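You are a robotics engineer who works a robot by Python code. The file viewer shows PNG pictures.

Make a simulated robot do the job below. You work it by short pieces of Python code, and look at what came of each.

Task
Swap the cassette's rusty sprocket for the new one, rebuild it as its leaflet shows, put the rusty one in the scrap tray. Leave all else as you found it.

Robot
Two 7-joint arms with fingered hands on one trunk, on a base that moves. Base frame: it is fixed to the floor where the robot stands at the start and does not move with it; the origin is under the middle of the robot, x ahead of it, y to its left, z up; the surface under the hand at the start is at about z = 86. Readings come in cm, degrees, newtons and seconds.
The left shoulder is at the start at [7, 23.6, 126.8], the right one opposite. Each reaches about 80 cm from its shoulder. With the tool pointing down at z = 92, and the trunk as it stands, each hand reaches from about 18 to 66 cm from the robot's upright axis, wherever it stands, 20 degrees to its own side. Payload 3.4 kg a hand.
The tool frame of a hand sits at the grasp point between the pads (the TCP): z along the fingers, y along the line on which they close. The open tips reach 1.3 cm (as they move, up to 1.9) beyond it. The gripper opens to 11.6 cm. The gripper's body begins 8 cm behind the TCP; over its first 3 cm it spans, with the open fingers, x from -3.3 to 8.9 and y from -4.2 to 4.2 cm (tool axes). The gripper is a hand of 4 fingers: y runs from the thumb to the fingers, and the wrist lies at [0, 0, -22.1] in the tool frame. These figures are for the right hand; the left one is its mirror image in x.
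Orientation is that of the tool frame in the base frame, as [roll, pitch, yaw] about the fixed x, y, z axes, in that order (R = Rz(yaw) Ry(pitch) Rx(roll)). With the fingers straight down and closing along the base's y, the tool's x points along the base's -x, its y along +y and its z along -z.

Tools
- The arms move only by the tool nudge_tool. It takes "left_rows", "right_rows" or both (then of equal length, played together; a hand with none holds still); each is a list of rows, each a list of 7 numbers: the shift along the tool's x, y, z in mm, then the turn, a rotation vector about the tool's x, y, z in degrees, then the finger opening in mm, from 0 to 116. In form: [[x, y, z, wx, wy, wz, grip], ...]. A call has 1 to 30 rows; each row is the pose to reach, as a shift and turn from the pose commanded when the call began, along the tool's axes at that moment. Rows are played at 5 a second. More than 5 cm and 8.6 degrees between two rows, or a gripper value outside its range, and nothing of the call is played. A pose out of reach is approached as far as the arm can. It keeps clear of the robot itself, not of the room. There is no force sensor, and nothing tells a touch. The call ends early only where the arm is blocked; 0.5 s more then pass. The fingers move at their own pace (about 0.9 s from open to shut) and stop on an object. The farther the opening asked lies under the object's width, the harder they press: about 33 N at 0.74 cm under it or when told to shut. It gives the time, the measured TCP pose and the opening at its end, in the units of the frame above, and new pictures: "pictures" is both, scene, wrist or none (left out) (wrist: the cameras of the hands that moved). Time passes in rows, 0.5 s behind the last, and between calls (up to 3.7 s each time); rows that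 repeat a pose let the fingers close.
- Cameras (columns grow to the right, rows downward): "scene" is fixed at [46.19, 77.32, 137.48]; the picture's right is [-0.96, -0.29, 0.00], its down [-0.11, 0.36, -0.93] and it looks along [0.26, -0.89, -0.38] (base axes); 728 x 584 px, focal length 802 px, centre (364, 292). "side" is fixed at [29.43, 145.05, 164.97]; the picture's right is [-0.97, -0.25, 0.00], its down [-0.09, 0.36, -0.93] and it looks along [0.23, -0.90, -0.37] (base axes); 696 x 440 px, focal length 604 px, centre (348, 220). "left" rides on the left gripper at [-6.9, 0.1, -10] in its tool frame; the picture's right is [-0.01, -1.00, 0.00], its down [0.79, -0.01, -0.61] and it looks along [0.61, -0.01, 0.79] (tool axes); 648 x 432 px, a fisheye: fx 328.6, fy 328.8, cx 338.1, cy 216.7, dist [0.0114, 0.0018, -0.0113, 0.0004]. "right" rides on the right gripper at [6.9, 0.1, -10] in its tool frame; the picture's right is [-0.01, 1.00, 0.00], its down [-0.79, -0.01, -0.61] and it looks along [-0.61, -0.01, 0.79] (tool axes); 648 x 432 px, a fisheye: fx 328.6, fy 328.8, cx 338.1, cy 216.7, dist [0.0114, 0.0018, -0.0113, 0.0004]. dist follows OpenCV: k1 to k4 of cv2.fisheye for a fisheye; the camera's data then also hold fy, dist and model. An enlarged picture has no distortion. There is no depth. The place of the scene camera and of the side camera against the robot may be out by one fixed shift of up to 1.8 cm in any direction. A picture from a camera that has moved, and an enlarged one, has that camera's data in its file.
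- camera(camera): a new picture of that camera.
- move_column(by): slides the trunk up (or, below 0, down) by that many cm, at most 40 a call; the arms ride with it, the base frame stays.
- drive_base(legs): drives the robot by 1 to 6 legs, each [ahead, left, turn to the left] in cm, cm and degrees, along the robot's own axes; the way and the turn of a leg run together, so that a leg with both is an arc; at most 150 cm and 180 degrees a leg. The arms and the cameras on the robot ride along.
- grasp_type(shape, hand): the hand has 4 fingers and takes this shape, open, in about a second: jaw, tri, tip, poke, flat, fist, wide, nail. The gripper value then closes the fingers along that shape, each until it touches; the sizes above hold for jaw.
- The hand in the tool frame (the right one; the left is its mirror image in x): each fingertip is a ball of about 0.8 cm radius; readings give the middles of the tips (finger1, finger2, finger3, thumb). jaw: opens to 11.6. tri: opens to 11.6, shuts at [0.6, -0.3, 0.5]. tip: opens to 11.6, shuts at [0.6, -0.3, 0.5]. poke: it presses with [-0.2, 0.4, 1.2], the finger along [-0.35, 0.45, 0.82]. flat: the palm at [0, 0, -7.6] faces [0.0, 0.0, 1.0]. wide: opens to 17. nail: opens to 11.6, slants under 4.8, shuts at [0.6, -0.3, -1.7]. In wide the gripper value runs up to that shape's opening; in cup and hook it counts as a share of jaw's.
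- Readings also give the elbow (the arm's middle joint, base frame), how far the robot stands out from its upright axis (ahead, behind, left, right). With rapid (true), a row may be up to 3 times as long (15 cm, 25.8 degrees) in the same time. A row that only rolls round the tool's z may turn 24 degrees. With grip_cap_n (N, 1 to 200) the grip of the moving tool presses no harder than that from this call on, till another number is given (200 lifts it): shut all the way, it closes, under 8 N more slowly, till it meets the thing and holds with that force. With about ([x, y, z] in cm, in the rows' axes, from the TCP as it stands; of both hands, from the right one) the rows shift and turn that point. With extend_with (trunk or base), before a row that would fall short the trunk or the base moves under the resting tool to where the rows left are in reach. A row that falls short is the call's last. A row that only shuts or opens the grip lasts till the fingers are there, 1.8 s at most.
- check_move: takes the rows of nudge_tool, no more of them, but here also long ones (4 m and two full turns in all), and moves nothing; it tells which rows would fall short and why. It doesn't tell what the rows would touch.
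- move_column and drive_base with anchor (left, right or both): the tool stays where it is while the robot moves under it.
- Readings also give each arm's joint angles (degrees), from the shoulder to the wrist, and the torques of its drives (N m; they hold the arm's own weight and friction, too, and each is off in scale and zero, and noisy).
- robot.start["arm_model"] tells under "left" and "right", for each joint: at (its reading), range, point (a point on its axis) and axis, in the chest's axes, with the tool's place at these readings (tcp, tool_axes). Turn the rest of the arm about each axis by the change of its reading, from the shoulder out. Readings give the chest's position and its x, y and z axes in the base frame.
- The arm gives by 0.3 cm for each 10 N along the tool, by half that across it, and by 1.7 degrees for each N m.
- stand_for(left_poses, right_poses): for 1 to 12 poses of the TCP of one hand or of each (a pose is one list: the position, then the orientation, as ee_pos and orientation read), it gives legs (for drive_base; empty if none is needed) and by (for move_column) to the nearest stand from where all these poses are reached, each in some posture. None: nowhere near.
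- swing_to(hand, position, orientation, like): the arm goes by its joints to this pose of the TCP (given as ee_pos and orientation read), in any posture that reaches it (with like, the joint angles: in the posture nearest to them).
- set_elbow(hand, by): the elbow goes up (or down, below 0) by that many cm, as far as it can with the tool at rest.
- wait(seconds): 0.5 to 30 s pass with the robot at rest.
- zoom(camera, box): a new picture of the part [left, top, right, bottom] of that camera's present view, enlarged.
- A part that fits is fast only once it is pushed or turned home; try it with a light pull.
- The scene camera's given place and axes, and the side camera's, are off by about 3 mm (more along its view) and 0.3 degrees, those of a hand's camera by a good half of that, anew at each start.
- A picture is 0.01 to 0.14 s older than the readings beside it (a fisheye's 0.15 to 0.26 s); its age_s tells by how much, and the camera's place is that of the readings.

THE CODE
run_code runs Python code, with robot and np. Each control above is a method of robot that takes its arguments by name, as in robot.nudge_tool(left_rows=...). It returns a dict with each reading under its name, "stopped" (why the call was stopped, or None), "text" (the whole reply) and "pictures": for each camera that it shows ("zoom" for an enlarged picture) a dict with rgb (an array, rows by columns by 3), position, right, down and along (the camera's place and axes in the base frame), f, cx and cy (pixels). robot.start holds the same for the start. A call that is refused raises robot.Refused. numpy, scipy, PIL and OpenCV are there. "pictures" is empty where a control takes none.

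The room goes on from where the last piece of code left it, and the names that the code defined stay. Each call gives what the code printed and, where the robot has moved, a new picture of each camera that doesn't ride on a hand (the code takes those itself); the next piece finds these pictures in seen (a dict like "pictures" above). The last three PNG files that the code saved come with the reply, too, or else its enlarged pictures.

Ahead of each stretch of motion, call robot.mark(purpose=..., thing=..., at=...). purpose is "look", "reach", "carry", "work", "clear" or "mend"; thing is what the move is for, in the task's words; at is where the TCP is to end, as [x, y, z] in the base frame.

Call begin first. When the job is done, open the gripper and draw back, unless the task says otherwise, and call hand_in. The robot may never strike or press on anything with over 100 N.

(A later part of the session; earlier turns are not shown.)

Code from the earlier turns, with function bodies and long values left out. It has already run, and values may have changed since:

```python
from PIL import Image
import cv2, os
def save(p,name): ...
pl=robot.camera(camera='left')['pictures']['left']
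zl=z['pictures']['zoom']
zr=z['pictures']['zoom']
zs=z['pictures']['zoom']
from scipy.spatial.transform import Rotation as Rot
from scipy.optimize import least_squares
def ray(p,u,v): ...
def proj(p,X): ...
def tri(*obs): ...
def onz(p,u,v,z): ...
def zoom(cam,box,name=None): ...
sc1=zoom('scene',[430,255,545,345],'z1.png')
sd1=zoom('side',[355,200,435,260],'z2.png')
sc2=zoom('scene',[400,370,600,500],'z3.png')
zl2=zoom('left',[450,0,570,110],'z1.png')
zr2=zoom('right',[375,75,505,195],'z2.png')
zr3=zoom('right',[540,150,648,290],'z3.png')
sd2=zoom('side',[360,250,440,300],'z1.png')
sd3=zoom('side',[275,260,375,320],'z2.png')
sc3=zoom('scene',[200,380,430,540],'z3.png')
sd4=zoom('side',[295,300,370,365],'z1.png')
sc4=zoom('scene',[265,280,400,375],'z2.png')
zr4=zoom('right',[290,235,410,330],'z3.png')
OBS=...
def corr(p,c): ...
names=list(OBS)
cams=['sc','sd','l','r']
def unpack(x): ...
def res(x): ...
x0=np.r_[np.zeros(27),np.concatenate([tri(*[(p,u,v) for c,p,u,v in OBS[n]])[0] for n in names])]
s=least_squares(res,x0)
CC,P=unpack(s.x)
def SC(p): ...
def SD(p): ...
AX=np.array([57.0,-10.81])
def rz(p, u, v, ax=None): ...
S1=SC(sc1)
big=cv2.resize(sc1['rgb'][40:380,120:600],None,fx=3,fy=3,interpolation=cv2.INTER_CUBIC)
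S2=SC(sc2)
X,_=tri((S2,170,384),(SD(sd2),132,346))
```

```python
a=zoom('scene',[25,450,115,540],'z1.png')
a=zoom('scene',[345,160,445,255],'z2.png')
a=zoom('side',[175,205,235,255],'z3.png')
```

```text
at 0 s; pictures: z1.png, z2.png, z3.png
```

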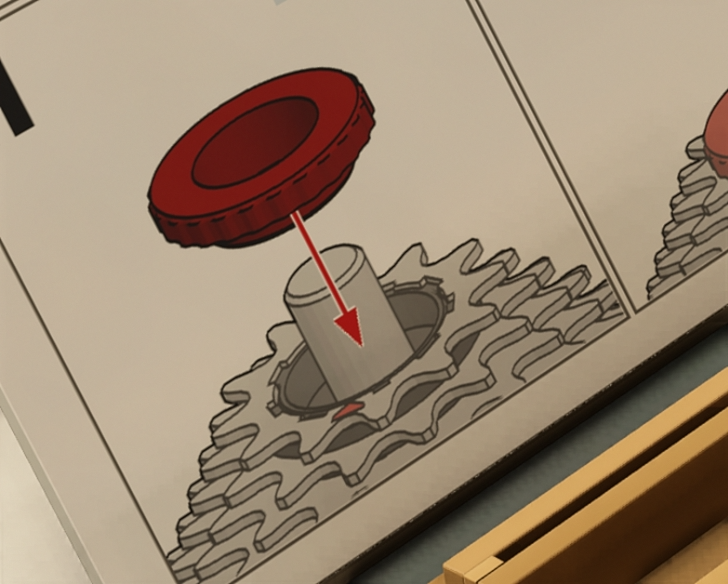

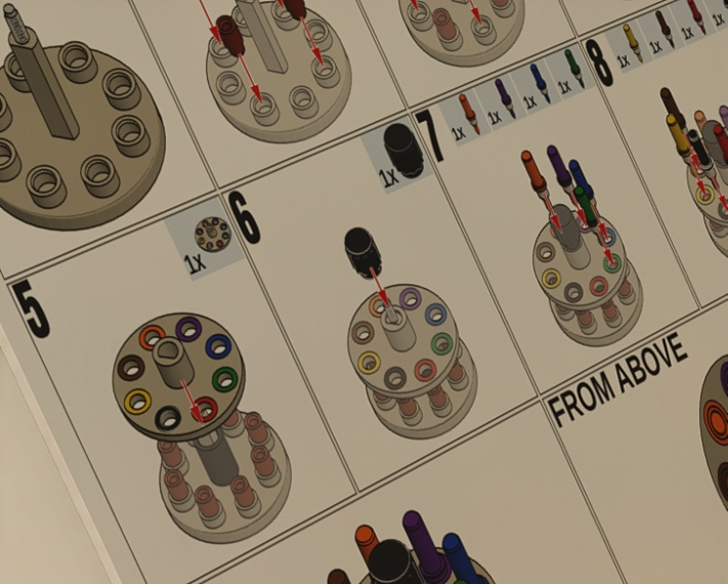

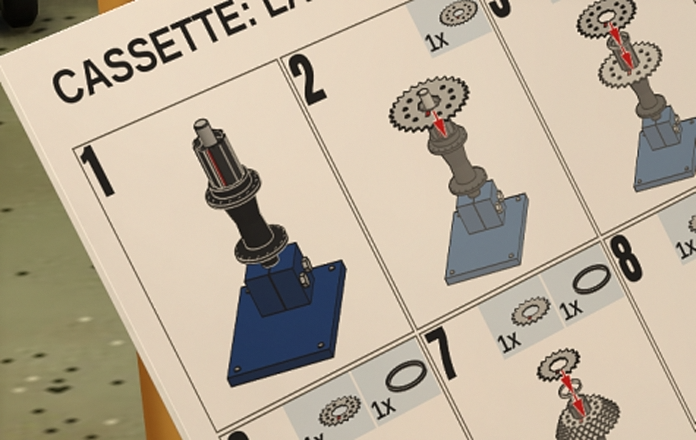

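```python
TH=np.radians(-15.55);U=np.array([np.cos(TH),np.sin(TH),0]);V=np.array([-np.sin(TH),np.cos(TH),0]);Z=np.array([0,0,1.])
def B(X): return np.array([X@U,X@V,X[2]])
def W(u,v,z): return u*U+v*V+z*Z
S3=SC(sc3);D3=SD(sd3);D4=SD(sd4);R3=corr(zr3,CC['r']);ZS=SD(zs)
pegs=[((467,102),(410,72)),((603,145),(538,105)),((374,174),(329,133)),((514,221),(459,167)),((270,255),(243,196)),((414,308),(375,234)),((152,346),(150,264)),((302,405),(286,305))]
for a,b in pegs:
    X,e=tri((S3,*a),(D3,*b));print(X,B(X),e, B(onz(S3,*a,87.65)))
X=onz(S3,302,405,87.65)
for nm,u,v in [('bossL',250,405),('bossR',354,405),('L',241,413),('R',364,413),('lowL',242,434),('lowR',364,434)]: print(nm,rz(S3,u,v,X[:2]))
print('rack')
for nm,a,b in [('slot1 corner',(477,213),(331,184)),('slot1 far corner',(381,308),(446,217)),('board',(552,224),(301,143)),('board2',(369,402),(488,198))]:
    X,e=tri((D4,*a),(R3,*b));print(nm,B(X),e)
sc5=zoom('scene',[250,505,340,584],'z1.png')
zr5=zoom('right',[565,190,625,250],'z2.png')
zs2=zoom('side',[300,300,340,345],'z3.png')
print('tray');R4=corr(zr4,CC['r']);S4=SC(sc4)
for nm,a,b in [('near-left',(325,399),(562,258)),('near-right',(625,200),(166,186)),('far-right',(204,97),(87,444))]:
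    X,e=tri((S4,*a),(R4,*b));print(nm,B(X),e)
print(B(onz(R4,437,496,X[2])))
print('edge',B(onz(S2,560,422,85.5)),B(onz(S2,430,575,85.5)))
```

```text
[71.823 -3.325 87.68 ] [70.085 16.051 87.68 ] [0.017, 0.017] [70.093 16.012 87.65 ]
[66.01  -1.571 87.787] [64.015 16.182 87.787] [0.01, 0.01] [64.121 15.98  87.65 ]
[73.685  1.922 87.274] [70.473 21.605 87.274] [0.003, 0.003] [70.107 22.102 87.65 ]
[67.838  3.7   87.431] [64.363 21.751 87.431] [0.013, 0.013] [64.164 22.038 87.65 ]
[75.221  8.193 87.48 ] [70.271 28.058 87.48 ] [0.004, 0.004] [70.103 28.263 87.65 ]
[69.54   9.551 87.325] [64.434 27.843 87.325] [0.004, 0.004] [64.157 28.231 87.65 ]
[76.877 14.267 87.538] [70.239 34.354 87.538] [0.0, 0.0] [70.13  34.474 87.65 ]
[71.218 15.463 87.27 ] [64.466 33.989 87.27 ] [0.012, 0.012] [64.162 34.392 87.65 ]
bossL (-1.608, 87.777)
bossR (1.616, 87.522)
L (-1.898, 87.5)
R (1.92, 87.196)
lowL (-1.901, 86.708)
lowR (1.9, 86.4)
rack
slot1 corner [49.197 41.829 87.499] [0.307, 0.307]
slot1 far corner [48.944 48.911 87.903] [0.13, 0.13]
board [47.721 39.481 86.367] [0.117, 0.117]
board2 [47.65  51.941 86.55 ] [0.053, 0.053]
tray
near-left [79.069  7.582 88.688] [0.149, 0.149]
near-right [79.11  -6.807 88.745] [0.112, 0.112]
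far-right [93.306 -6.638 88.848] [0.019, 0.019]
[92.95   7.613 88.848]
edge [44.957 13.75  85.5  ] [45.482 22.524 85.5  ]
at 0 s; pictures: z1.png, z2.png, z3.png
```

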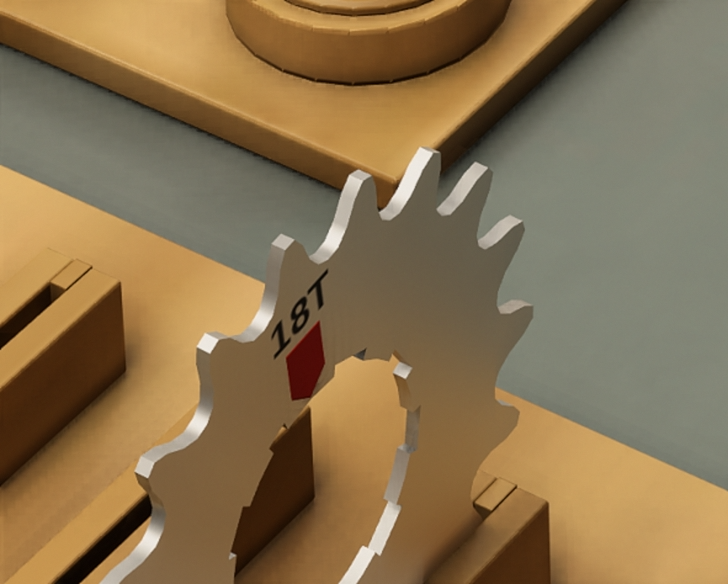

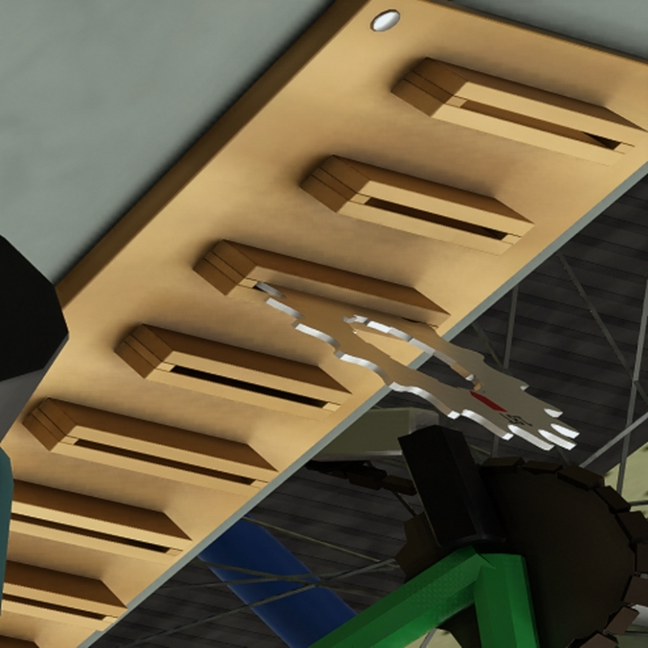

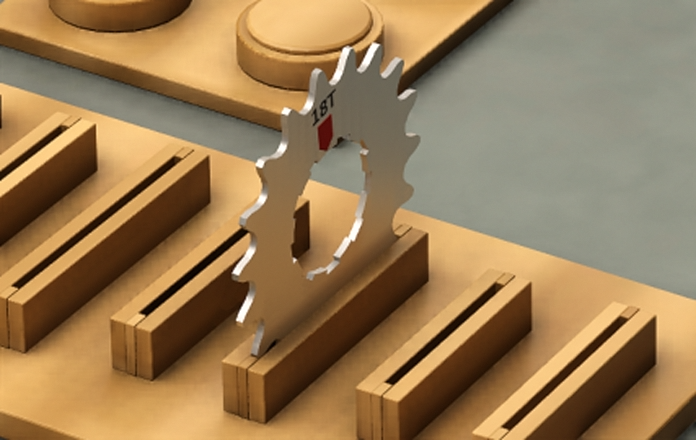

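```python
S5=SC(sc5);ZS2=SD(zs2);R5=corr(zr5,CC['r'])
o_sc={-2:(145,466),-1:(207,343),0:(281,242),1:(358,177),2:(428,154),3:(481,169),4:(514,221),5:(527,305),6:(514,408)}
o_sd={-5:(259,350),-4:(241,321),-3:(237,276),-2:(246,221),-1:(261,164),0:(286,111),1:(318,73),2:(349,51),3:(377,47),4:(399,61),5:(412,92),6:(416,135),7:(411,190)}
def tipsN(x,ks):
    c=W(*x[:3]);R=Rot.from_euler('zy',[x[3],x[4]]).as_matrix();Bm=np.c_[U,V,Z]
    a=x[5]+np.radians(20)*np.array(ks)
    return c+(Bm@R@np.array([0*a,-x[6]*np.sin(a),x[6]*np.cos(a)])).T
def f(x):
    r=[]
    for p,o in((S5,o_sc),(ZS2,o_sd)):
        r+=list((proj(p,tipsN(x,list(o)))-np.array(list(o.values()))).ravel())
    return np.array(r)
s=least_squares(f,[56,45,90.3,0,0,0,3.98]);xn=s.x;print(xn[:3],np.degrees(xn[3:6]),xn[6],np.abs(s.fun).max())
def overlay(p,pts,name,scale=1,col=(0,255,0)):
    im=cv2.resize(p['rgb'],None,fx=scale,fy=scale,interpolation=cv2.INTER_CUBIC).copy()
    for q in proj(p,pts):
        if np.all(np.abs(q)<5000): cv2.circle(im,(int(round(q[0]*scale*16)),int(round(q[1]*scale*16))),20,col,-1,cv2.LINE_AA,4)
    Image.fromarray(im).save(name)
overlay(R5,tipsN(xn,range(18)),'z1.png',2)
overlay(S5,tipsN(xn,range(18)),'z2.png',2)
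def onplane(p,u,v,P0,n):
    o,d=ray(p,u,v);return o+d*((P0-o)@n)/(d@n)
c=W(*xn[:3])
for nm,uv in [('mark tip1',(292,401)),('mark tip2',(310,397)),('mark top1',(286,358)),('mark top2',(320,320))]:
    q=B(onplane(S5,*uv,c-0.09*U,U))-xn[:3];print(nm,q,np.hypot(q[1],q[2]),np.degrees(np.arctan2(-q[1],q[2])))
```

```text
[57.021 44.47  89.254] [ -0.587   0.782 -13.603] 3.829805175061099 49.2594657328774
mark tip1 [-0.09   0.795  1.792] 1.960563864237924 -23.917755561554763
mark tip2 [-0.09   0.477  1.616] 1.6854515500049376 -16.455629854182554
mark top1 [-0.09   0.862  2.436] 2.5836910051156714 -19.489908722114716
mark top2 [-0.09   0.238  2.514] 2.524942746524014 -5.4149668596654665
at 0 s; pictures: z1.png, z2.png
```

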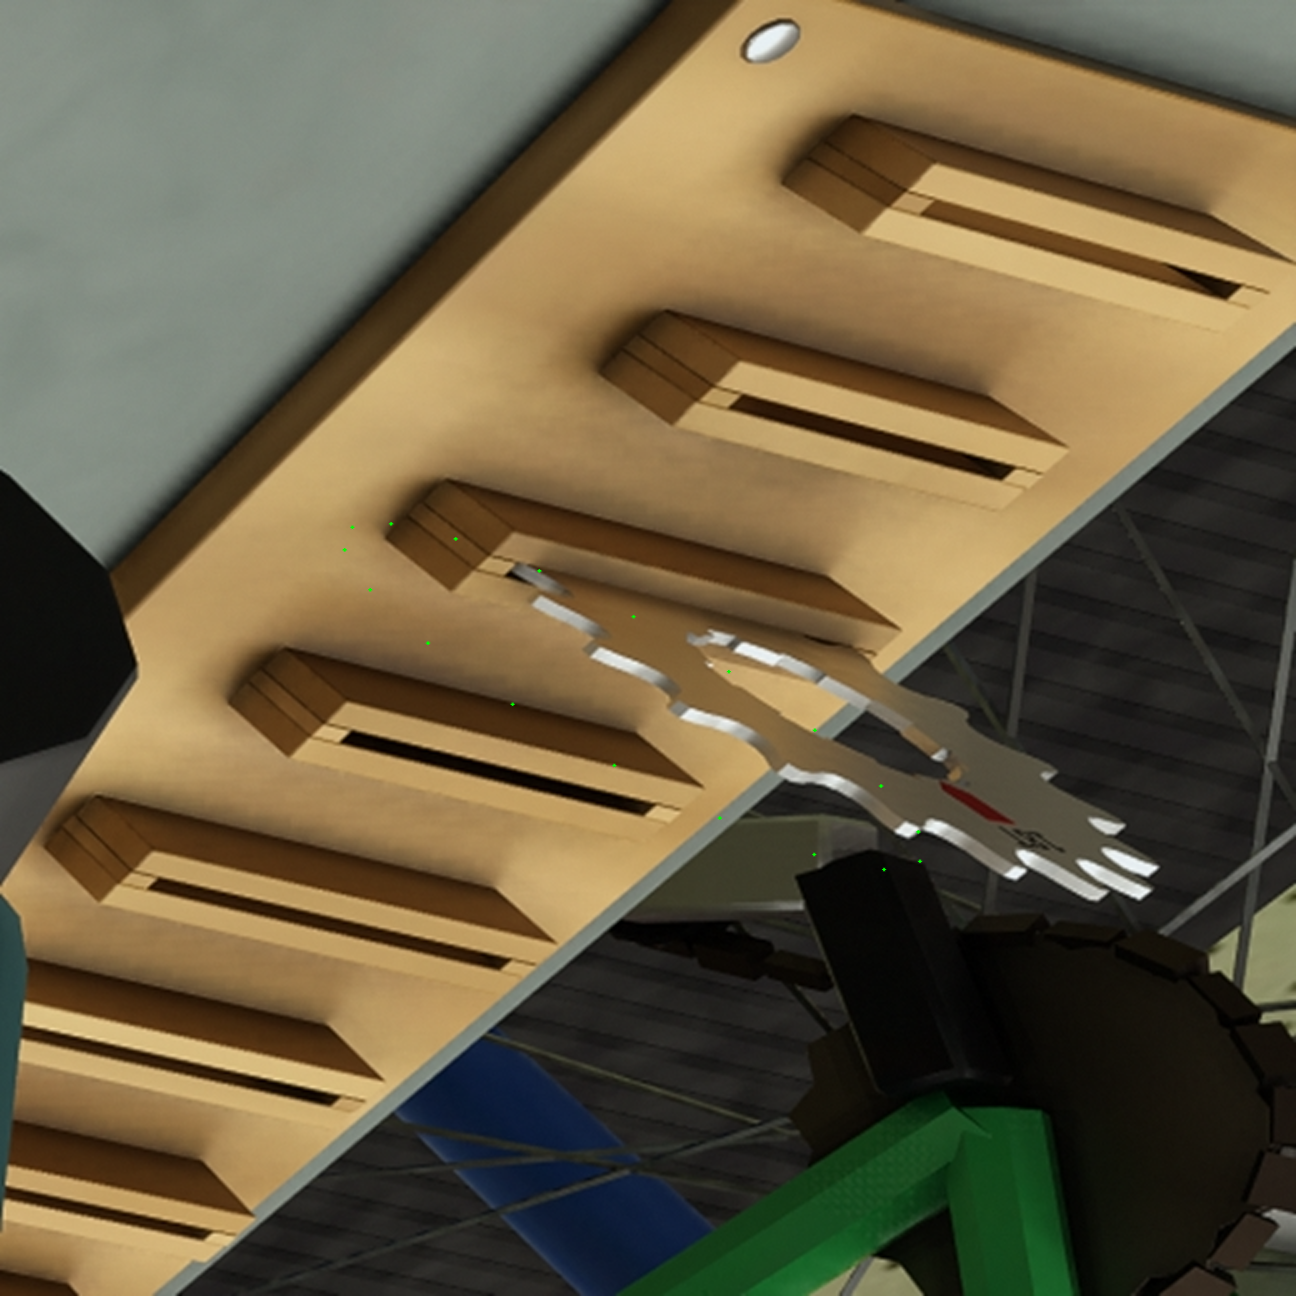

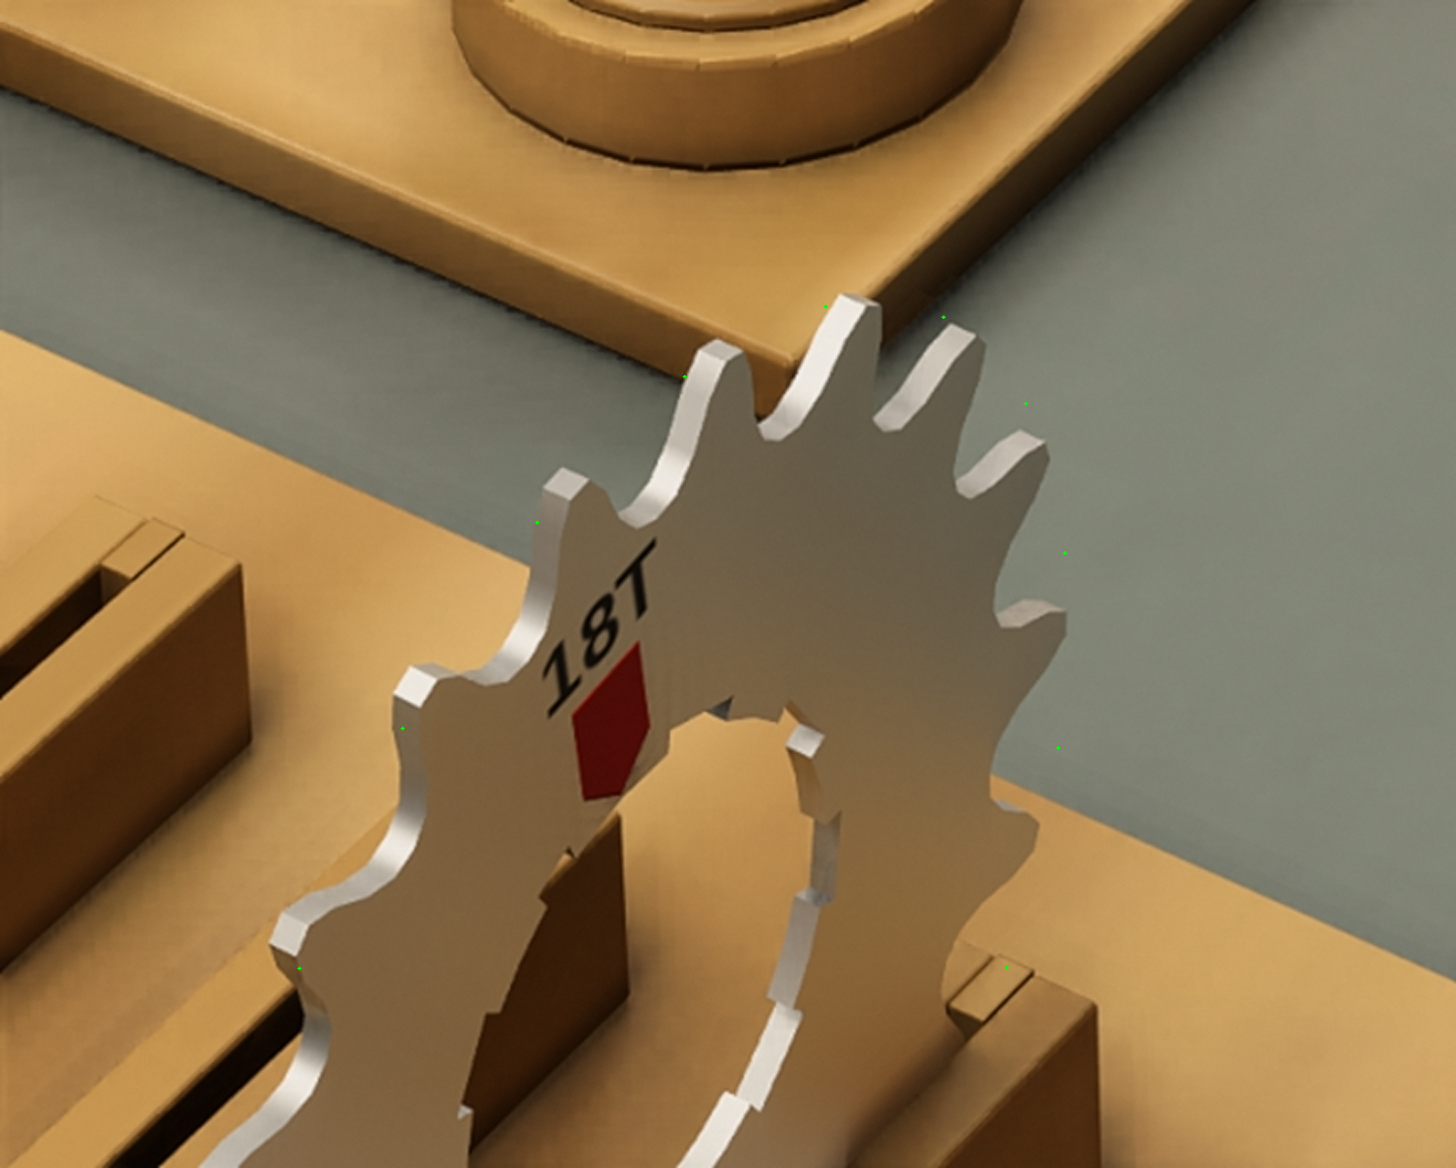

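```python
o_r=[(543,603),(596,652),(684,713),(788,774),(906,830),(1015,873),(1097,896),(1143,892),(1152,868),(1118,825),(1049,774)]
best=[]
for sh in(-1,0,1):
  for sr in range(6,11):
    osd={k+sh:v for k,v in o_sd.items()}
    orr={sr-i:(a/2,b/2) for i,(a,b) in enumerate(o_r)}
    def f(x):
        r=[]
        for p,o in((S5,o_sc),(ZS2,osd),(R5,orr)):
            r+=list((proj(p,tipsN(x,list(o)))-np.array(list(o.values()))).ravel())
        return np.array(r)
    s=least_squares(f,[56,45,90.3,0,0,0,3.98]);best.append((s.cost,sh,sr,s.x,s.fun))
best.sort(key=lambda b:b[0])
for b in best[:3]: print(b[:3],b[3][:3],np.degrees(b[3][3:6]),b[3][6])
print(best[0][4].reshape(-1,2).T)
xn=best[0][3];c=W(*xn[:3])
for nm,uv in [('mark tip',(292,401)),('mark top1',(286,358)),('mark top2',(320,320))]:
    q=B(onplane(S5,*uv,c-0.09*U,U))-xn[:3];print(nm,q,np.hypot(q[1],q[2]),np.degrees(np.arctan2(-q[1],q[2])))
```

```text
(np.float64(57.58043780212471), -1, 6) [56.115 45.847 90.513] [ 0.051 -1.002 -7.874] 3.8888762160515844
(np.float64(4829.923907455547), -1, 7) [56.004 45.981 90.881] [ -2.614  -2.756 -11.269] 3.6680551005427877
(np.float64(10612.181623850205), 0, 6) [56.083 45.767 90.395] [  1.193   0.458 -11.913] 3.935990066933973
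[[ 2.546  1.527  1.165  0.338 -0.6    0.505  1.262 -1.16  -1.224 -0.779  1.737  0.733 -2.003 -0.216 -0.103 -1.962 -1.663 -1.068 -0.53   0.459  0.462 -0.84
  -1.326  0.681  0.486  2.773  1.589  0.327  0.275  0.232 -1.907 -2.468 -2.103]
 [-0.045  0.839  1.467  0.16  -2.403 -1.255  0.758  1.26   3.534  2.115  0.129 -0.651 -0.537 -0.48   0.874 -0.948 -2.17  -2.321 -1.371 -0.51   1.288 -1.207
  -0.38   0.457  0.157  1.048  1.356  0.945  0.192  1.173  0.899  1.029 -0.743]]
mark tip [-0.09   0.523  1.753] 1.8296286621477467 -16.60862081116202
mark top1 [-0.09   0.588  2.379] 2.4510206885326014 -13.888296602235252
mark top2 [-0.09  -0.019  2.455] 2.455359163738642 0.43392051860860276
at 0 s; pictures: none, as the robot has not moved
```

```python
T={12:[(286,488),(420,566),(638,612),(878,613),(1065,571)],
14:[(245,585),(388,651),(603,699),(843,707),(1047,677),(1183,617)],
16:[(133,583),(206,670),(358,740),(568,789),(803,803),(1022,782),(1185,731),(1275,660)],
18:[(78,678),(167,757),(327,825),(538,872),(768,892),(990,879),(1175,836),(1297,773),(1343,692)],
20:[(132,848),(293,915),(497,962),(736,983),(965,975),(1160,940),(1305,885)]}
for N,pts in T.items():
    uv=np.array(pts)/3+[120,40]
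    def f(x):
        a=x[2]+2*np.pi/N*np.arange(len(uv))
        return (proj(S1,np.c_[AX[0]+x[1]*np.cos(a),AX[1]+x[1]*np.sin(a),x[0]+0*a])-uv).ravel()
    s=least_squares(f,[101,N*.21,0.3]);a0=np.degrees(s.x[2])+15.55
    print(N,s.x[:2],'phase rel. to -u',((a0-180)+180/N)%(360/N)-180/N,np.abs(s.fun).max())
print(B(onz(S1,120+1005/3,40+498/3,101.7))-B(np.r_[AX,0]))
```

```text
12 [101.499   2.751] phase rel. to -u 14.8070315607834 1.263008146697132
14 [101.068   3.141] phase rel. to -u -0.11970655330091873 2.3173282671124014
16 [100.637   3.542] phase rel. to -u 11.001260949490018 0.8351479995986324
18 [100.225   3.933] phase rel. to -u -0.13038548391136828 1.3116059287958706
20 [99.816  4.363] phase rel. to -u 8.992362525095473 2.073249089468675
[ -2.032   0.266 101.7  ]
at 0 s; pictures: none, as the robot has not moved
```

```python
for z in(20,25,30): print(z,[onz(pl,u,v,z)[:2] for u,v in[(372,93),(313,130),(436,135),(370,210)]])
sc0=SC(robot.start['pictures']['scene']);sd0=SD(robot.start['pictures']['side'])
print('leg',B(onz(sd0,463,412,0)),'shelf',B(onplane(sd0,428,350,W(47,0,0),U)),B(onplane(sd0,440,355,W(47,0,0),U)))
AM=robot.start['arm_model']
def fk(h,q,full=False):
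    m=AM[h];R=np.eye(3);t=np.zeros(3);pts=[]
    for i in range(7):
        a=np.array(m['axis'][i]);a=a/np.linalg.norm(a);p=np.array(m['point'][i])
        pts.append(R@p+t)
        Ri=Rot.from_rotvec(a*np.radians(q[i]-m['at'][i])).as_matrix()
        t=R@(p-Ri@p)+t;R=R@Ri
    P=R@np.array(m['tcp'])+t;A=R@np.array(m['tool_axes']).T
    return (P,A,pts) if full else (P,A)
def RD(phi):
    # fingers down, tool y turned phi degrees from the bench's v
    return Rot.from_euler('z',phi-15.55,degrees=True).as_matrix()@np.diag([-1.,1,-1])
def ik(h,P,A,q0,stand,dz=0):
    Rb=Rot.from_euler('z',TH).as_matrix();Pc=Rb.T@(P-W(stand[0],stand[1],126.76+dz))-[.2,0,0];Ac=Rb.T@A
    lim=np.array(AM[h]['range'])
    def f(q):
        p,a=fk(h,q);return np.r_[p-Pc,Rot.from_matrix(a@Ac.T).as_rotvec()*30,(q-q0)*0.002]
    s=least_squares(f,np.clip(q0,lim[:,0]+1,lim[:,1]-1),bounds=(lim[:,0],lim[:,1]))
    return s.x,np.linalg.norm(s.fun[:6])
qr=np.array(AM['right']['at']);ql=np.array(AM['left']['at'])
AH=np.c_[-Z,V,U]
print(np.linalg.det(AH))
for st in[(16,18),(19,18),(19,14)]:
    print(st)
    for nm,h,P,A in[('cass','right',W(57.8,4.87,102),RD(0)),('cass90','right',W(57.8,4.87,102),RD(90)),('peg','right',W(64.3,21.7,88),RD(0)),('tray','right',W(84,.4,88),RD(0)),('cassL','left',W(57.8,4.87,102),RD(0)),('new','left',W(55.6,45.85,91.5),AH)]:
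        q,e=ik(h,P,A,qr if h=='right' else ql,st);print('  ',nm,q.round(0),round(e,2),(fk(h,q,True)[2][3]+[st[0],st[1],126.76]).round(0))
```

```text
20 [array([25.266,  1.563]), array([11.614, 21.351]), array([ 10.907, -22.438]), array([-22.658,  -0.521])]
25 [array([26.674,  2.105]), array([13.661, 20.965]), array([ 12.987, -20.771]), array([-19.004,   0.119])]
30 [array([28.081,  2.647]), array([15.709, 20.58 ]), array([ 15.068, -19.104]), array([-15.351,   0.759])]
leg [ 49.359 -49.212   0.   ] shelf [47.    -0.683 58.689] [ 47.    -11.478  50.516]
1.0
(16, 18)
   cass [-58. 147.  49. 113. -72.  61. 156.] 0.0 [ 44. -19. 138.]
   cass90 [-58. 147.  49. 113. -72.  61.  66.] 0.0 [ 44. -19. 138.]
   peg [-66. 147.  47. 115. -84.  41. 163.] 17.74 [ 45. -19. 135.]
   tray [-66. 147.  35.  85. -63.  40. 124.] 16.46 [ 45. -19. 134.]
   cassL [  80.  -10.  -83.   69. -102.   94.  -12.] 0.0 [ 49.  34. 122.]
   new [  10.   66.  -82.  112.  -80.  -76. -137.] 0.0 [ 25.  66. 113.]
(19, 18)
   cass [-53. 147.  46. 121. -71.  58. 160.] 0.0 [ 46. -19. 140.]
   cass90 [-53. 147.  46. 121. -71.  58.  70.] 0.0 [ 46. -19. 140.]
   peg [-66. 147.  47. 118. -86.  41. 167.] 16.87 [ 48. -19. 135.]
   tray [-66. 147.  35.  87. -64.  40. 126.] 14.49 [ 48. -19. 134.]
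   cassL [  79.   -9.  -84.   77. -103.   95.   -6.] 0.0 [ 52.  35. 122.]
   new [   8.   68.  -85.  114.  -82.  -80. -137.] 0.0 [ 28.  66. 114.]
(19, 14)
   cass [-66. 147.  60. 118. -78.  67. 167.] 0.34 [ 48. -22. 135.]
   cass90 [-66. 147.  60. 118. -78.  67.  77.] 0.34 [ 48. -22. 135.]
   peg [-66. 147.  49. 119. -87.  41. 169.] 19.69 [ 48. -23. 135.]
   tray [-66. 147.  37.  90. -67.  40. 131.] 16.02 [ 48. -23. 134.]
   cassL [  78.   -0.  -83.   87. -103.   96.   -4.] 0.0 [ 52.  35. 121.]
   new [  15.   73.  -93.  112.  -82.  -81. -130.] 0.0 [ 28.  63. 116.]
at 0 s; pictures: none, as the robot has not moved
```

```python
a=zoom('side',[300,300,500,440],'z1.png');sdl=SD(a)
a=zoom('scene',[480,440,680,584],'z2.png');scl=SC(a)
rng=np.random.default_rng(0)
def iks(h,P,A,st,dz=0,n=25):
    lim=np.array(AM[h]['range']);out=[]
    for i in range(n):
        q,e=ik(h,P,A,rng.uniform(lim[:,0],lim[:,1]),st,dz)
        if e<0.2: out.append((np.min(np.minimum(q-lim[:,0],lim[:,1]-q)),q))
    out.sort(key=lambda o:-o[0]);return out
for m,q in iks('right',W(57.8,4.87,102),RD(0),(16,18))[:8]: print(round(m),q.round(0),(fk('right',q,True)[2][3]+[16,18,126.76]).round(0))
```

```text
10 [  62.   40.  -63.  113.   73. -105.  -24.] [ 43. -21. 117.]
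2 [-64. 143.  56. 113. -77.  66. 158.] [ 44. -20. 136.]
0 [-58. 147.  49. 113. -72.  61. 156.] [ 44. -19. 138.]
0 [  49.   33.  -49.  113.   63. -115.  -28.] [ 42. -19. 112.]
0 [-66. 142.  58. 113. 102. -68. -22.] [ 44. -20. 135.]
0 [ 135.   19. -147.  113.  -53.   46.  146.] [ 43. -13. 144.]
0 [-58. 147.  49. 113. -72.  61. 156.] [ 44. -19. 138.]
0 [ 135.   19. -147.  113.  -53.   46.  146.] [ 43. -13. 144.]
at 0 s; pictures: z1.png, z2.png
```

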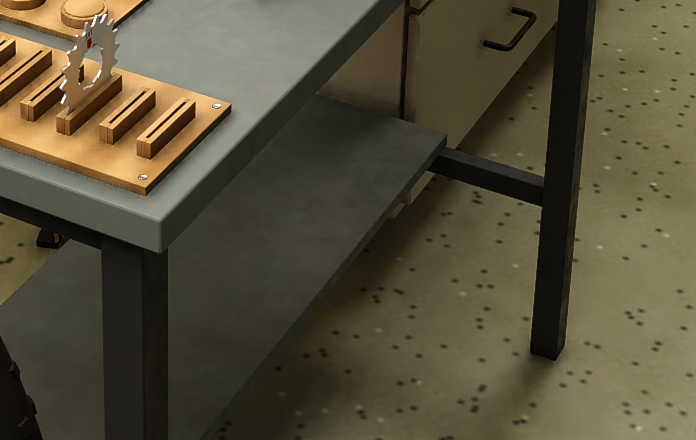

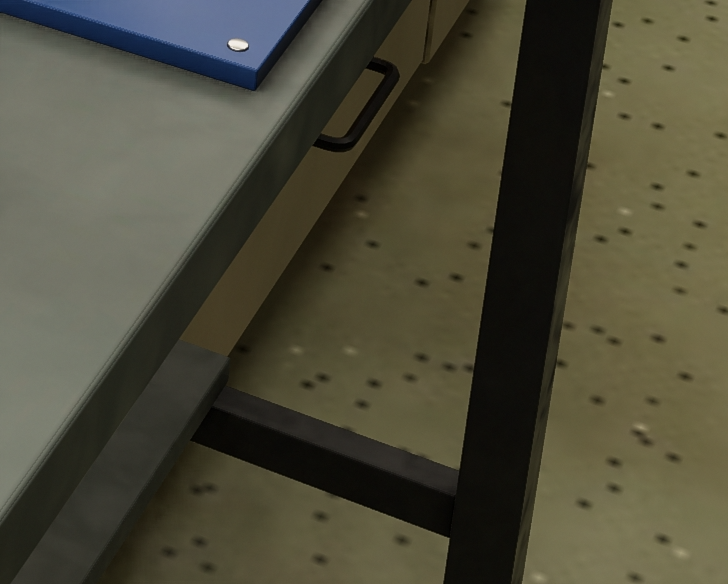

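```python
ST=dict(robot.start)
def upd(r):
    global ST
    ST=r
    if r.get('stopped'): print('STOPPED:',r['stopped'])
    return r
def pose(h,r=None):
    r=ST if r is None else r
    return np.array(r[h+'_ee_pos'],float),Rot.from_euler('xyz',r[h+'_orientation'],degrees=True).as_matrix()
def show(h):
    P,A=pose(h);Bm=np.c_[U,V,Z]
    print(h,'t',ST['t'],'bench',B(P),'rot vs down',np.degrees(Rot.from_matrix(Bm.T@A@RD(0).T@Bm).as_rotvec()).round(2),'grip',ST[h+'_grip_width'],ST[h+'_shape'],'q',ST[h+'_joint angles'],'elbow',B(np.array(ST[h+'_elbow'])).round(0))
    print('   tips',ST[h+'_fingertips'],'tq',ST[h+'_joint torques'])
robot.mark(purpose='reach',thing='cassette',at=[float(v) for v in W(68.5,29,116.6)])
r=upd(robot.drive_base(legs=[[22.0,13.1,-15.35]]))
print(r['text']);show('left');show('right')
```

```text
t: 2.7
left_ee_pos: [73.55, 9.88, 116.59]
left_orientation: [-180.0, 0.0, 164.5]
left_grip_width: 11.61
left_shape: jaw
left_fingertips: [[-1.99, 6.56, 0.47], [1.96, 6.66, 0.5], [1.95, -6.55, 0.47], [-1.85, -6.53, 0.56]]
left_joint angles: [90.2, 33.1, -69.0, 92.7, -88.9, 111.0, -30.3]
left_joint torques: [12.58, 0.28, 5.4, -1.62, -0.24, -0.21, -0.09]
left_elbow: [63.03, 36.45, 127.81]
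right_ee_pos: [56.1, -24.29, 120.02]
right_orientation: [179.9, 0.0, 164.5]
right_grip_width: 11.61
right_shape: jaw
right_fingertips: [[1.91, 6.56, 0.42], [-1.86, 6.65, 0.49], [-1.88, -6.62, 0.51], [1.88, -6.63, 0.5]]
right_joint angles: [-15.7, 137.8, 28.9, 113.1, -45.5, 77.8, 127.4]
right_joint torques: [7.27, 4.44, 4.64, -3.94, 0.08, 0.0, 0.04]
right_elbow: [27.3, -33.52, 146.68]
trunk travel left (down, up): [-77.5, 16.5]
robot x, y, heading: [23.65, 9.96, -15.4]
stands out: [57.9, 26.3, 43.6, 48.7]
chest position: [23.62, 9.85, 126.83]
chest axes: [[0.964, -0.2658, -0.002], [0.2658, 0.964, 0.0005], [0.0018, -0.001, 1.0]]
left t 2.7 bench [ 68.209  29.236 116.59 ] rot vs down [-0.   -0.    0.05] grip 11.61 jaw q [90.2, 33.1, -69.0, 92.7, -88.9, 111.0, -30.3] elbow [ 51.  52. 128.]
   tips [[-1.99, 6.56, 0.47], [1.96, 6.66, 0.5], [1.95, -6.55, 0.47], [-1.85, -6.53, 0.56]] tq [12.58, 0.28, 5.4, -1.62, -0.24, -0.21, -0.09]
right t 2.7 bench [ 60.558  -8.362 120.02 ] rot vs down [0.1  0.   0.05] grip 11.61 jaw q [-15.7, 137.8, 28.9, 113.1, -45.5, 77.8, 127.4] elbow [ 35. -25. 147.]
   tips [[1.91, 6.56, 0.42], [-1.86, 6.65, 0.49], [-1.88, -6.62, 0.51], [1.88, -6.63, 0.5]] tq [7.27, 4.44, 4.64, -3.94, 0.08, 0.0, 0.04]
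at 3 s; pictures: scene, side
```

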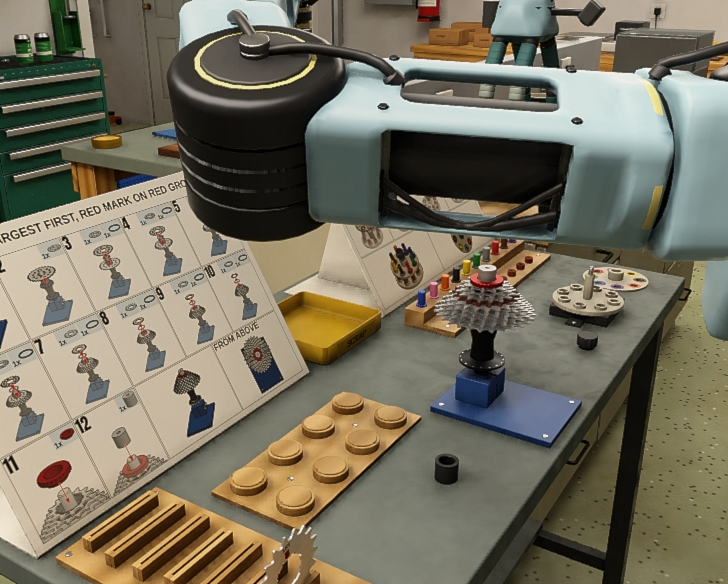

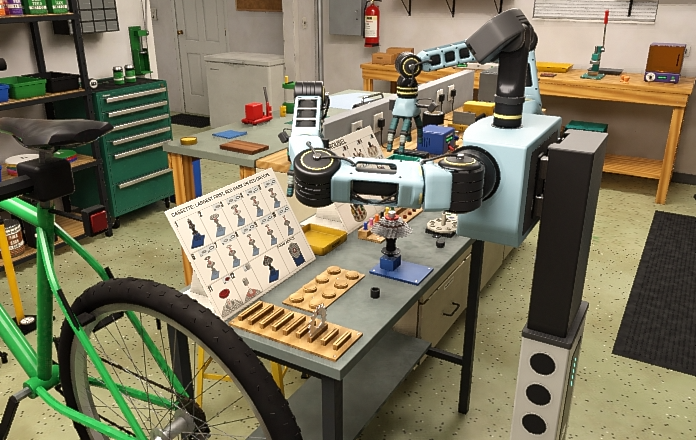

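```python
robot.mark(purpose='reach',thing='end cap',at=[57.0,-10.8,103.6])
r=upd(robot.grasp_type(shape='tri',hand='left'));show('left')
pl1=robot.camera(camera='left')['pictures']['left']; save(pl1,'z1.png')
pr1=robot.camera(camera='right')['pictures']['right']; save(pr1,'z2.png')
print(proj(pl1,P),proj(pr1,P))
```

```text
left t 3.6 bench [ 68.349  29.254 116.68 ] rot vs down [-0.    0.1   0.05] grip 11.61 tri q [90.2, 33.1, -69.0, 92.6, -88.9, 111.0, -30.3] elbow [ 51.  52. 128.]
   tips [[-1.99, 6.56, 0.47], [1.96, 6.66, 0.5], [1.95, -6.55, 0.47], [-1.85, -6.53, 0.56]] tq [12.05, 0.18, 5.53, -0.93, -0.08, -0.14, -0.04]
[[207.004 171.644]] [[665.193  83.161]]
at 4 s; pictures: scene, side, z1.png, z2.png
```

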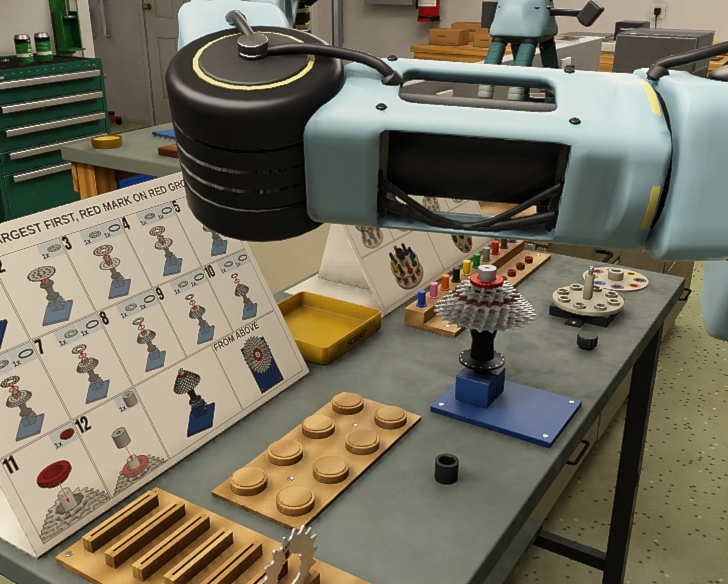

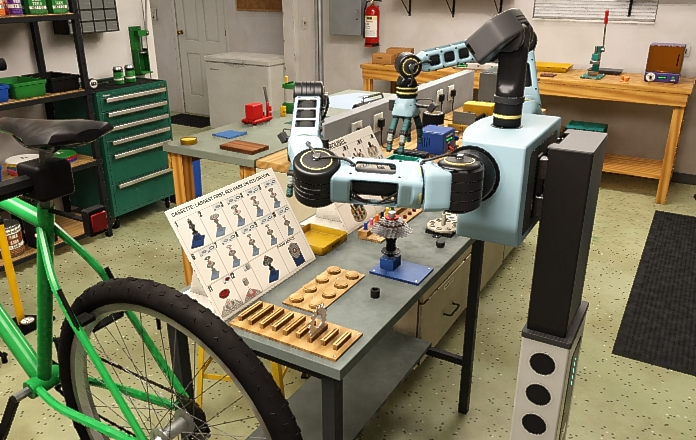

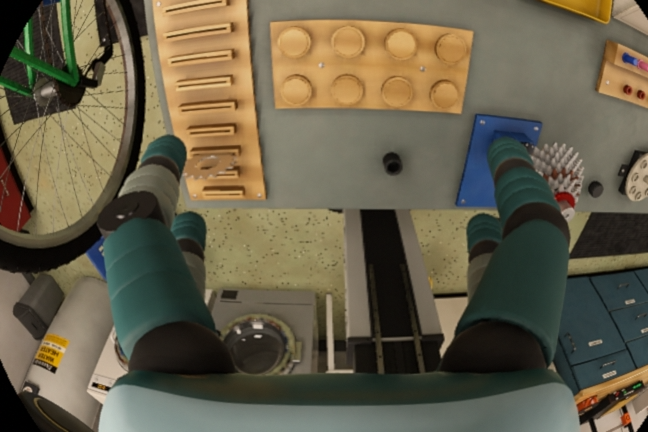

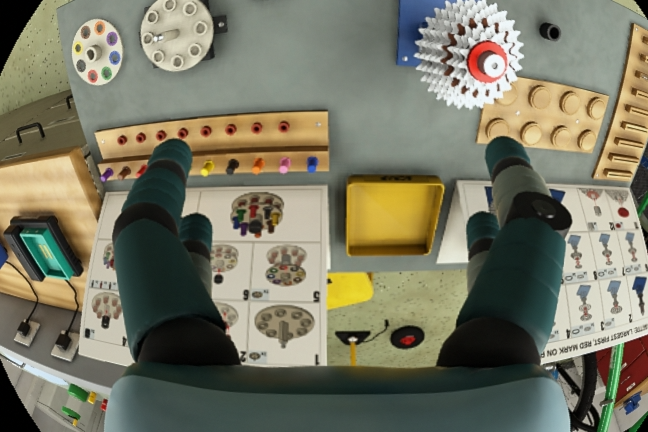

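```python
LM=dict(zip(names,unpack(least_squares(res,x0).x)[1]))
zl3=zoom('left',[450,105,600,235],'z1.png')
zr6=zoom('right',[395,0,535,125],'z2.png')
zl4=zoom('left',[170,125,280,215],'z3.png')
for n,X in LM.items(): print(n,proj(zl3,X),proj(zr6,X),proj(zl4,X))
```

```text
cap [[434.364 500.933]] [[383.757 376.765]] [[2303.714  589.808]]
A [[ 44.358 459.38 ]] [[396.627 -92.692]] [[1597.896  514.607]]
B [[210.396 460.845]] [[103.25  -89.606]] [[1898.385  517.258]]
C [[119.237 218.568]] [[280.456 389.114]] [[1733.409   78.795]]
pen [[724.974 -15.694]] [[-240.637  633.04 ]] [[2829.648 -345.164]]
peg1 [[-60.594  56.502]] [[454.982 557.773]] [[1407.958 -214.507]]
peg2 [[-365.049   53.031]] [[746.676 555.428]] [[ 856.967 -220.789]]
rk1 [[-537.472  442.636]] [[1398.379  -69.021]] [[544.922 484.304]]
rk2 [[-737.73  440.77]] [[1743.57   -72.335]] [[182.504 480.928]]
at 4 s; pictures: z1.png, z2.png, z3.png
```

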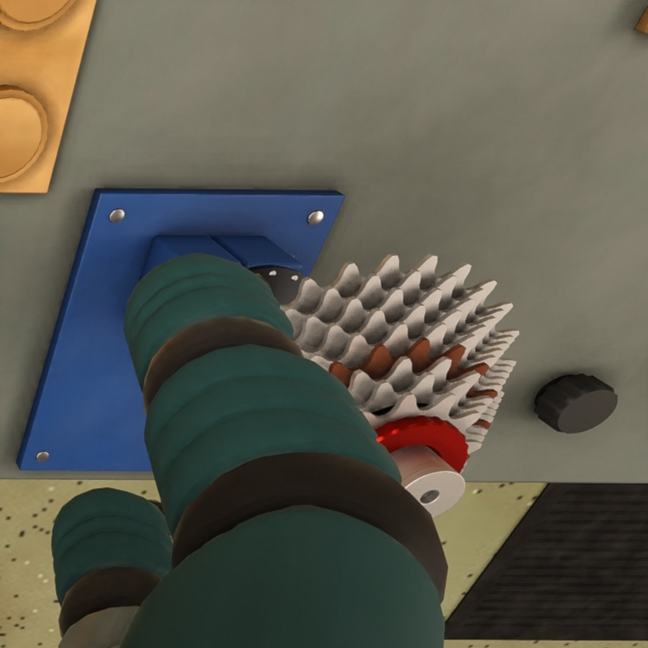

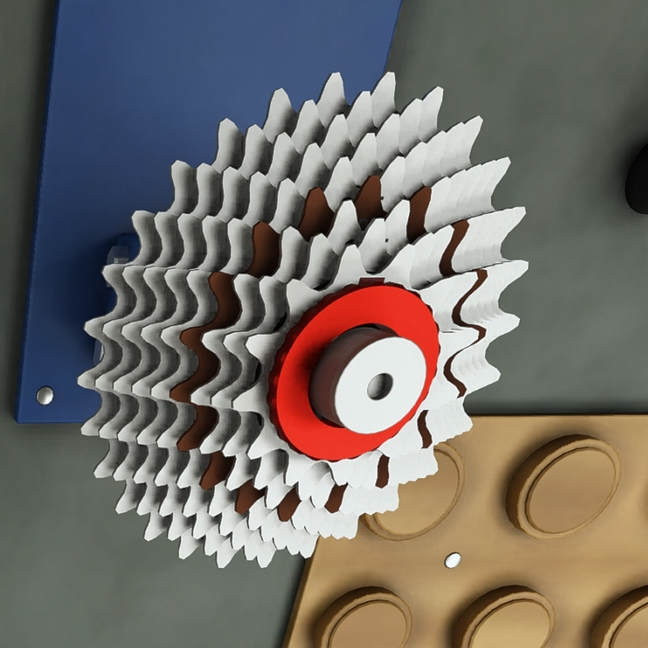

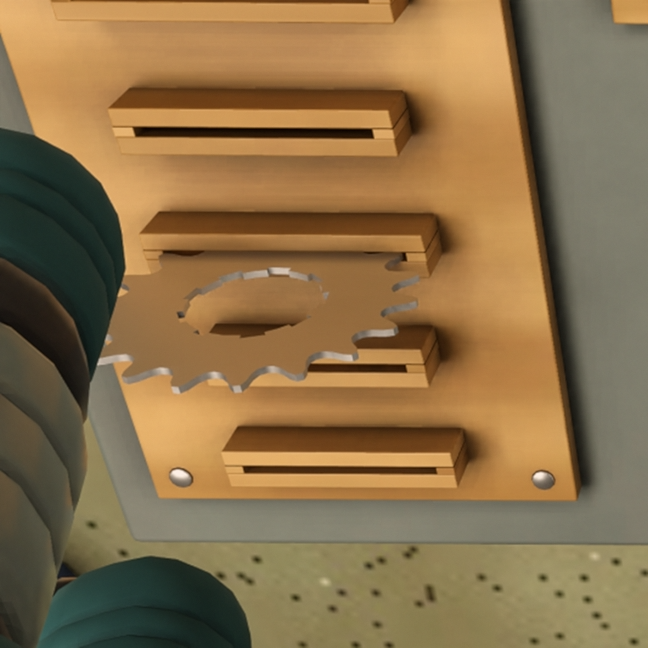

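```python
STAND=(20.1,15.85)
for P_ in (W(55,-15,112),W(57.8,4.87,102),W(64.3,15.6,88),W(70,2,87)):
    print(B(P_))
    for q0 in([100,30,-100,110,-90,90,150],[120,30,-125,110,-70,70,150]):
        q,e=ik('right',P_,RD(0),np.array(q0,float),STAND);print('  ',q.round(0),round(e,2),(fk('right',q,True)[2][3]+[*STAND,126.76]).round(0))
from scipy.spatial.transform import Slerp
CMD={}
def sync(h,g=None):
    P,A=pose(h);CMD[h]=[P,A,ST[h+'_grip_width']*10 if g is None else g]
CMD['left']=[W(68.28,29.245,116.63),RD(0.05),116.];CMD['right']=[W(60.558,-8.362,119.98),RD(0.05),116.]
def path(start,wps,v=18.,w=36.,blend=2,n=None):
    # wps: (P,A,grip); returns smooth samples at 5 a second
    K=[start]+[list(x) for x in wps]
    for i in range(1,len(K)):
        for j in range(3):
            if K[i][j] is None: K[i][j]=K[i-1][j]
    T=[0]
    for a,b in zip(K,K[1:]):
        vv=b[3] if len(b)>3 else v
        T.append(T[-1]+max(np.linalg.norm(b[0]-a[0])/vv,np.degrees(Rot.from_matrix(b[1]@a[1].T).magnitude())/w,0.02))
    T=np.array(T);m=max(1,int(np.ceil(T[-1]/0.2-1e-6))) if n is None else n-blend+1
    sub=10;ts=np.linspace(0,T[-1],m*sub+1)
    Ps=np.array([np.interp(ts,T,[k[0][j] for k in K]) for j in range(3)]).T
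    Gs=np.interp(ts,T,[k[2] for k in K]);Q=Slerp(T,Rot.from_matrix([k[1] for k in K]))(np.clip(ts,0,T[-1])).as_quat()
    for i in range(1,len(Q)):
        if Q[i]@Q[i-1]<0: Q[i]*=-1
    X=np.c_[Ps,Gs,Q];L=(blend-1)*sub
    if L>0:
        X=np.r_[np.repeat(X[:1],L,0),X,np.repeat(X[-1:],L,0)];X=np.array([np.convolve(X[:,j],np.ones(L+1)/(L+1),'valid') for j in range(8)]).T
    X=X[sub::sub]
    return [[x[:3],Rot.from_quat(x[4:]).as_matrix(),float(x[3])] for x in X]
def torows(c,S):
    return [[*map(float,c[1].T@(s[0]-c[0])*10),*map(float,np.degrees(Rot.from_matrix(c[1].T@s[1]).as_rotvec())),float(np.clip(s[2],0,116))] for s in S]
def play(left=None,right=None,check=False,**kw):
    S={h:list(s) for h,s in(('left',left),('right',right)) if s}
    n=max(map(len,S.values()))
    for h in S: S[h]+=[S[h][-1]]*(n-len(S[h]))
    if check:
        k=int(np.ceil(n/30));return robot.check_move(**{h+'_rows':torows(CMD[h],S[h][::-1][::k][::-1]) for h in S})['text']
    for i in range(0,n,30):
        r=upd(robot.nudge_tool(**{h+'_rows':torows(CMD[h],S[h][i:i+30]) for h in S},**kw))
        for h in S: CMD[h]=list(S[h][i:i+30][-1])
        if r['stopped']: print(r['text']);break
    for h in S: show(h);print('   err(bench)',B(pose(h)[0]-CMD[h][0]),np.degrees(Rot.from_matrix(pose(h)[1]@CMD[h][1].T).as_rotvec()).round(2))
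    return r
def mv(h,*wps,**k): return path(CMD[h],wps,**k)
def mark(p,t,P): robot.mark(purpose=p,thing=t,at=[round(float(x),2) for x in P])
def rpy(A): return [float(x) for x in Rot.from_matrix(A).as_euler('xyz',degrees=True)]
print(play(right=mv('right',(W(57.8,4.87,108),RD(0),60),(W(57.8,4.87,102),None,None)),check=True))
```

```text
[ 55. -15. 112.]
   [108.  84. -93. 130. -79. 100. 136.] 0.0 [ 32. -35. 128.]
   [ 133.   83. -119.  130.  -78.   97.  136.] 0.0 [ 32. -35. 130.]
[ 57.8    4.87 102.  ]
   [  95.   42. -101.  121.  -90.   82.  169.] 0.0 [ 49. -24. 128.]
   [ 121.   33. -127.  121.  -75.   62.  166.] 0.0 [ 48. -21. 138.]
[64.3 15.6 88. ]
   [  78.   13. -106.   83.  -99.   71.  164.] 0.0 [ 53. -11. 121.]
   [  95.    4. -128.   83.  -78.   54.  163.] 0.0 [ 54.  -7. 128.]
[70.  2. 87.]
   [  79.   30. -106.   81.  -97.   67.  144.] 0.0 [ 51. -19. 121.]
   [  95.   22. -131.   81.  -77.   52.  143.] 0.0 [ 53. -16. 127.]
every row is in reach
right fingertips at the last pose, as now bent (base frame): [[56.9, -3.8, 101.5], [60.5, -4.8, 101.5], [57.0, -17.6, 101.5], [53.3, -16.5, 101.5]]
at 4 s; pictures: scene, side
```

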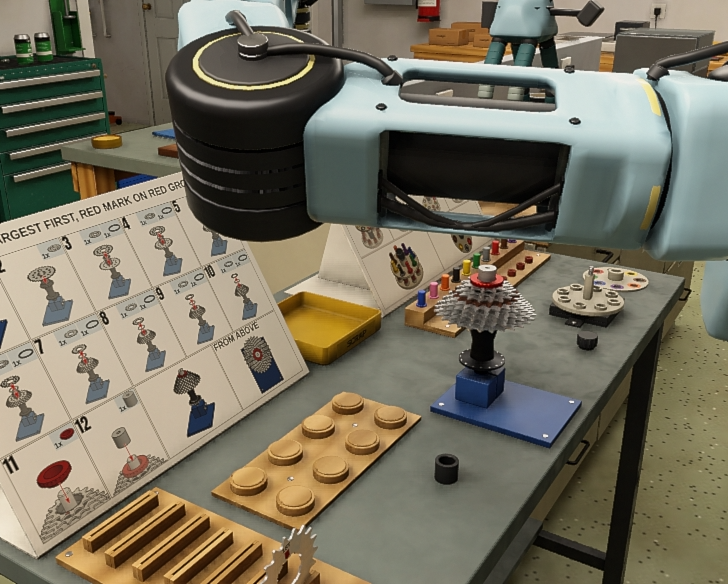

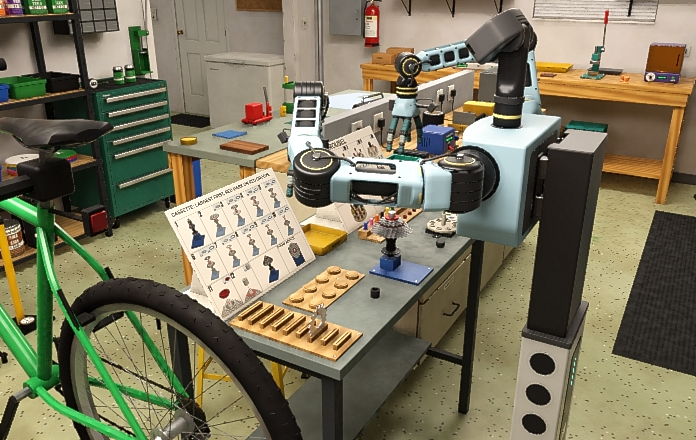

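```python
q0=np.array(ST['right_joint angles'])
for tgt,qq in[(W(55,-15,116),[95,80,-85,128,-79,100,136]),(W(56,-13,116),[80,75,-75,125,-79,105,136])]:
    q1,e=ik('right',tgt,RD(0),np.array(qq,float),STAND);print(q1.round(0),e)
    for t in np.linspace(0,1,7):
        p,a,pts=fk('right',q0+(q1-q0)*t,True);print('  ',(p+[*STAND,126.76]).round(1),a[:,2].round(2),(pts[3]+[*STAND,126.76]).round(0))
```

```text
[102.  82. -79. 127. -75. 107. 137.] 0.0001177657327639753
   [ 60.2  -8.4 120.1] [ 0.  0. -1.] [ 35. -25. 147.]
   [ 58.  -17.1 122. ] [ 0.06  0.01 -1.  ] [ 28. -29. 144.]
   [ 55.1 -21.7 121.1] [ 0.08  0.08 -0.99] [ 24. -32. 140.]
   [ 53.5 -22.4 118.6] [ 0.07  0.16 -0.98] [ 23. -34. 134.]
   [ 53.3 -20.3 116.5] [ 0.03  0.21 -0.98] [ 25. -35. 130.]
   [ 54.  -17.2 115.5] [-0.    0.16 -0.99] [ 29. -35. 128.]
   [ 54.8 -15.  116. ] [ 0.  0. -1.] [ 33. -34. 129.]
[ 89.  76. -67. 125. -76. 108. 142.] 0.0001326240417908364
   [ 60.2  -8.4 120.1] [ 0.  0. -1.] [ 35. -25. 147.]
   [ 58.2 -16.5 121.8] [ 0.06  0.02 -1.  ] [ 29. -29. 144.]
   [ 55.6 -20.8 120.8] [ 0.07  0.09 -0.99] [ 25. -32. 139.]
   [ 54.2 -21.3 118.4] [ 0.05  0.17 -0.98] [ 25. -34. 134.]
   [ 54.2 -19.2 116.3] [ 0.01  0.2  -0.98] [ 27. -35. 130.]
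   [ 54.9 -15.9 115.5] [-0.02  0.15 -0.99] [ 31. -35. 127.]
   [ 55.8 -13.  116. ] [-0.  0. -1.] [ 36. -34. 128.]
at 4 s; pictures: none, as the robot has not moved
```

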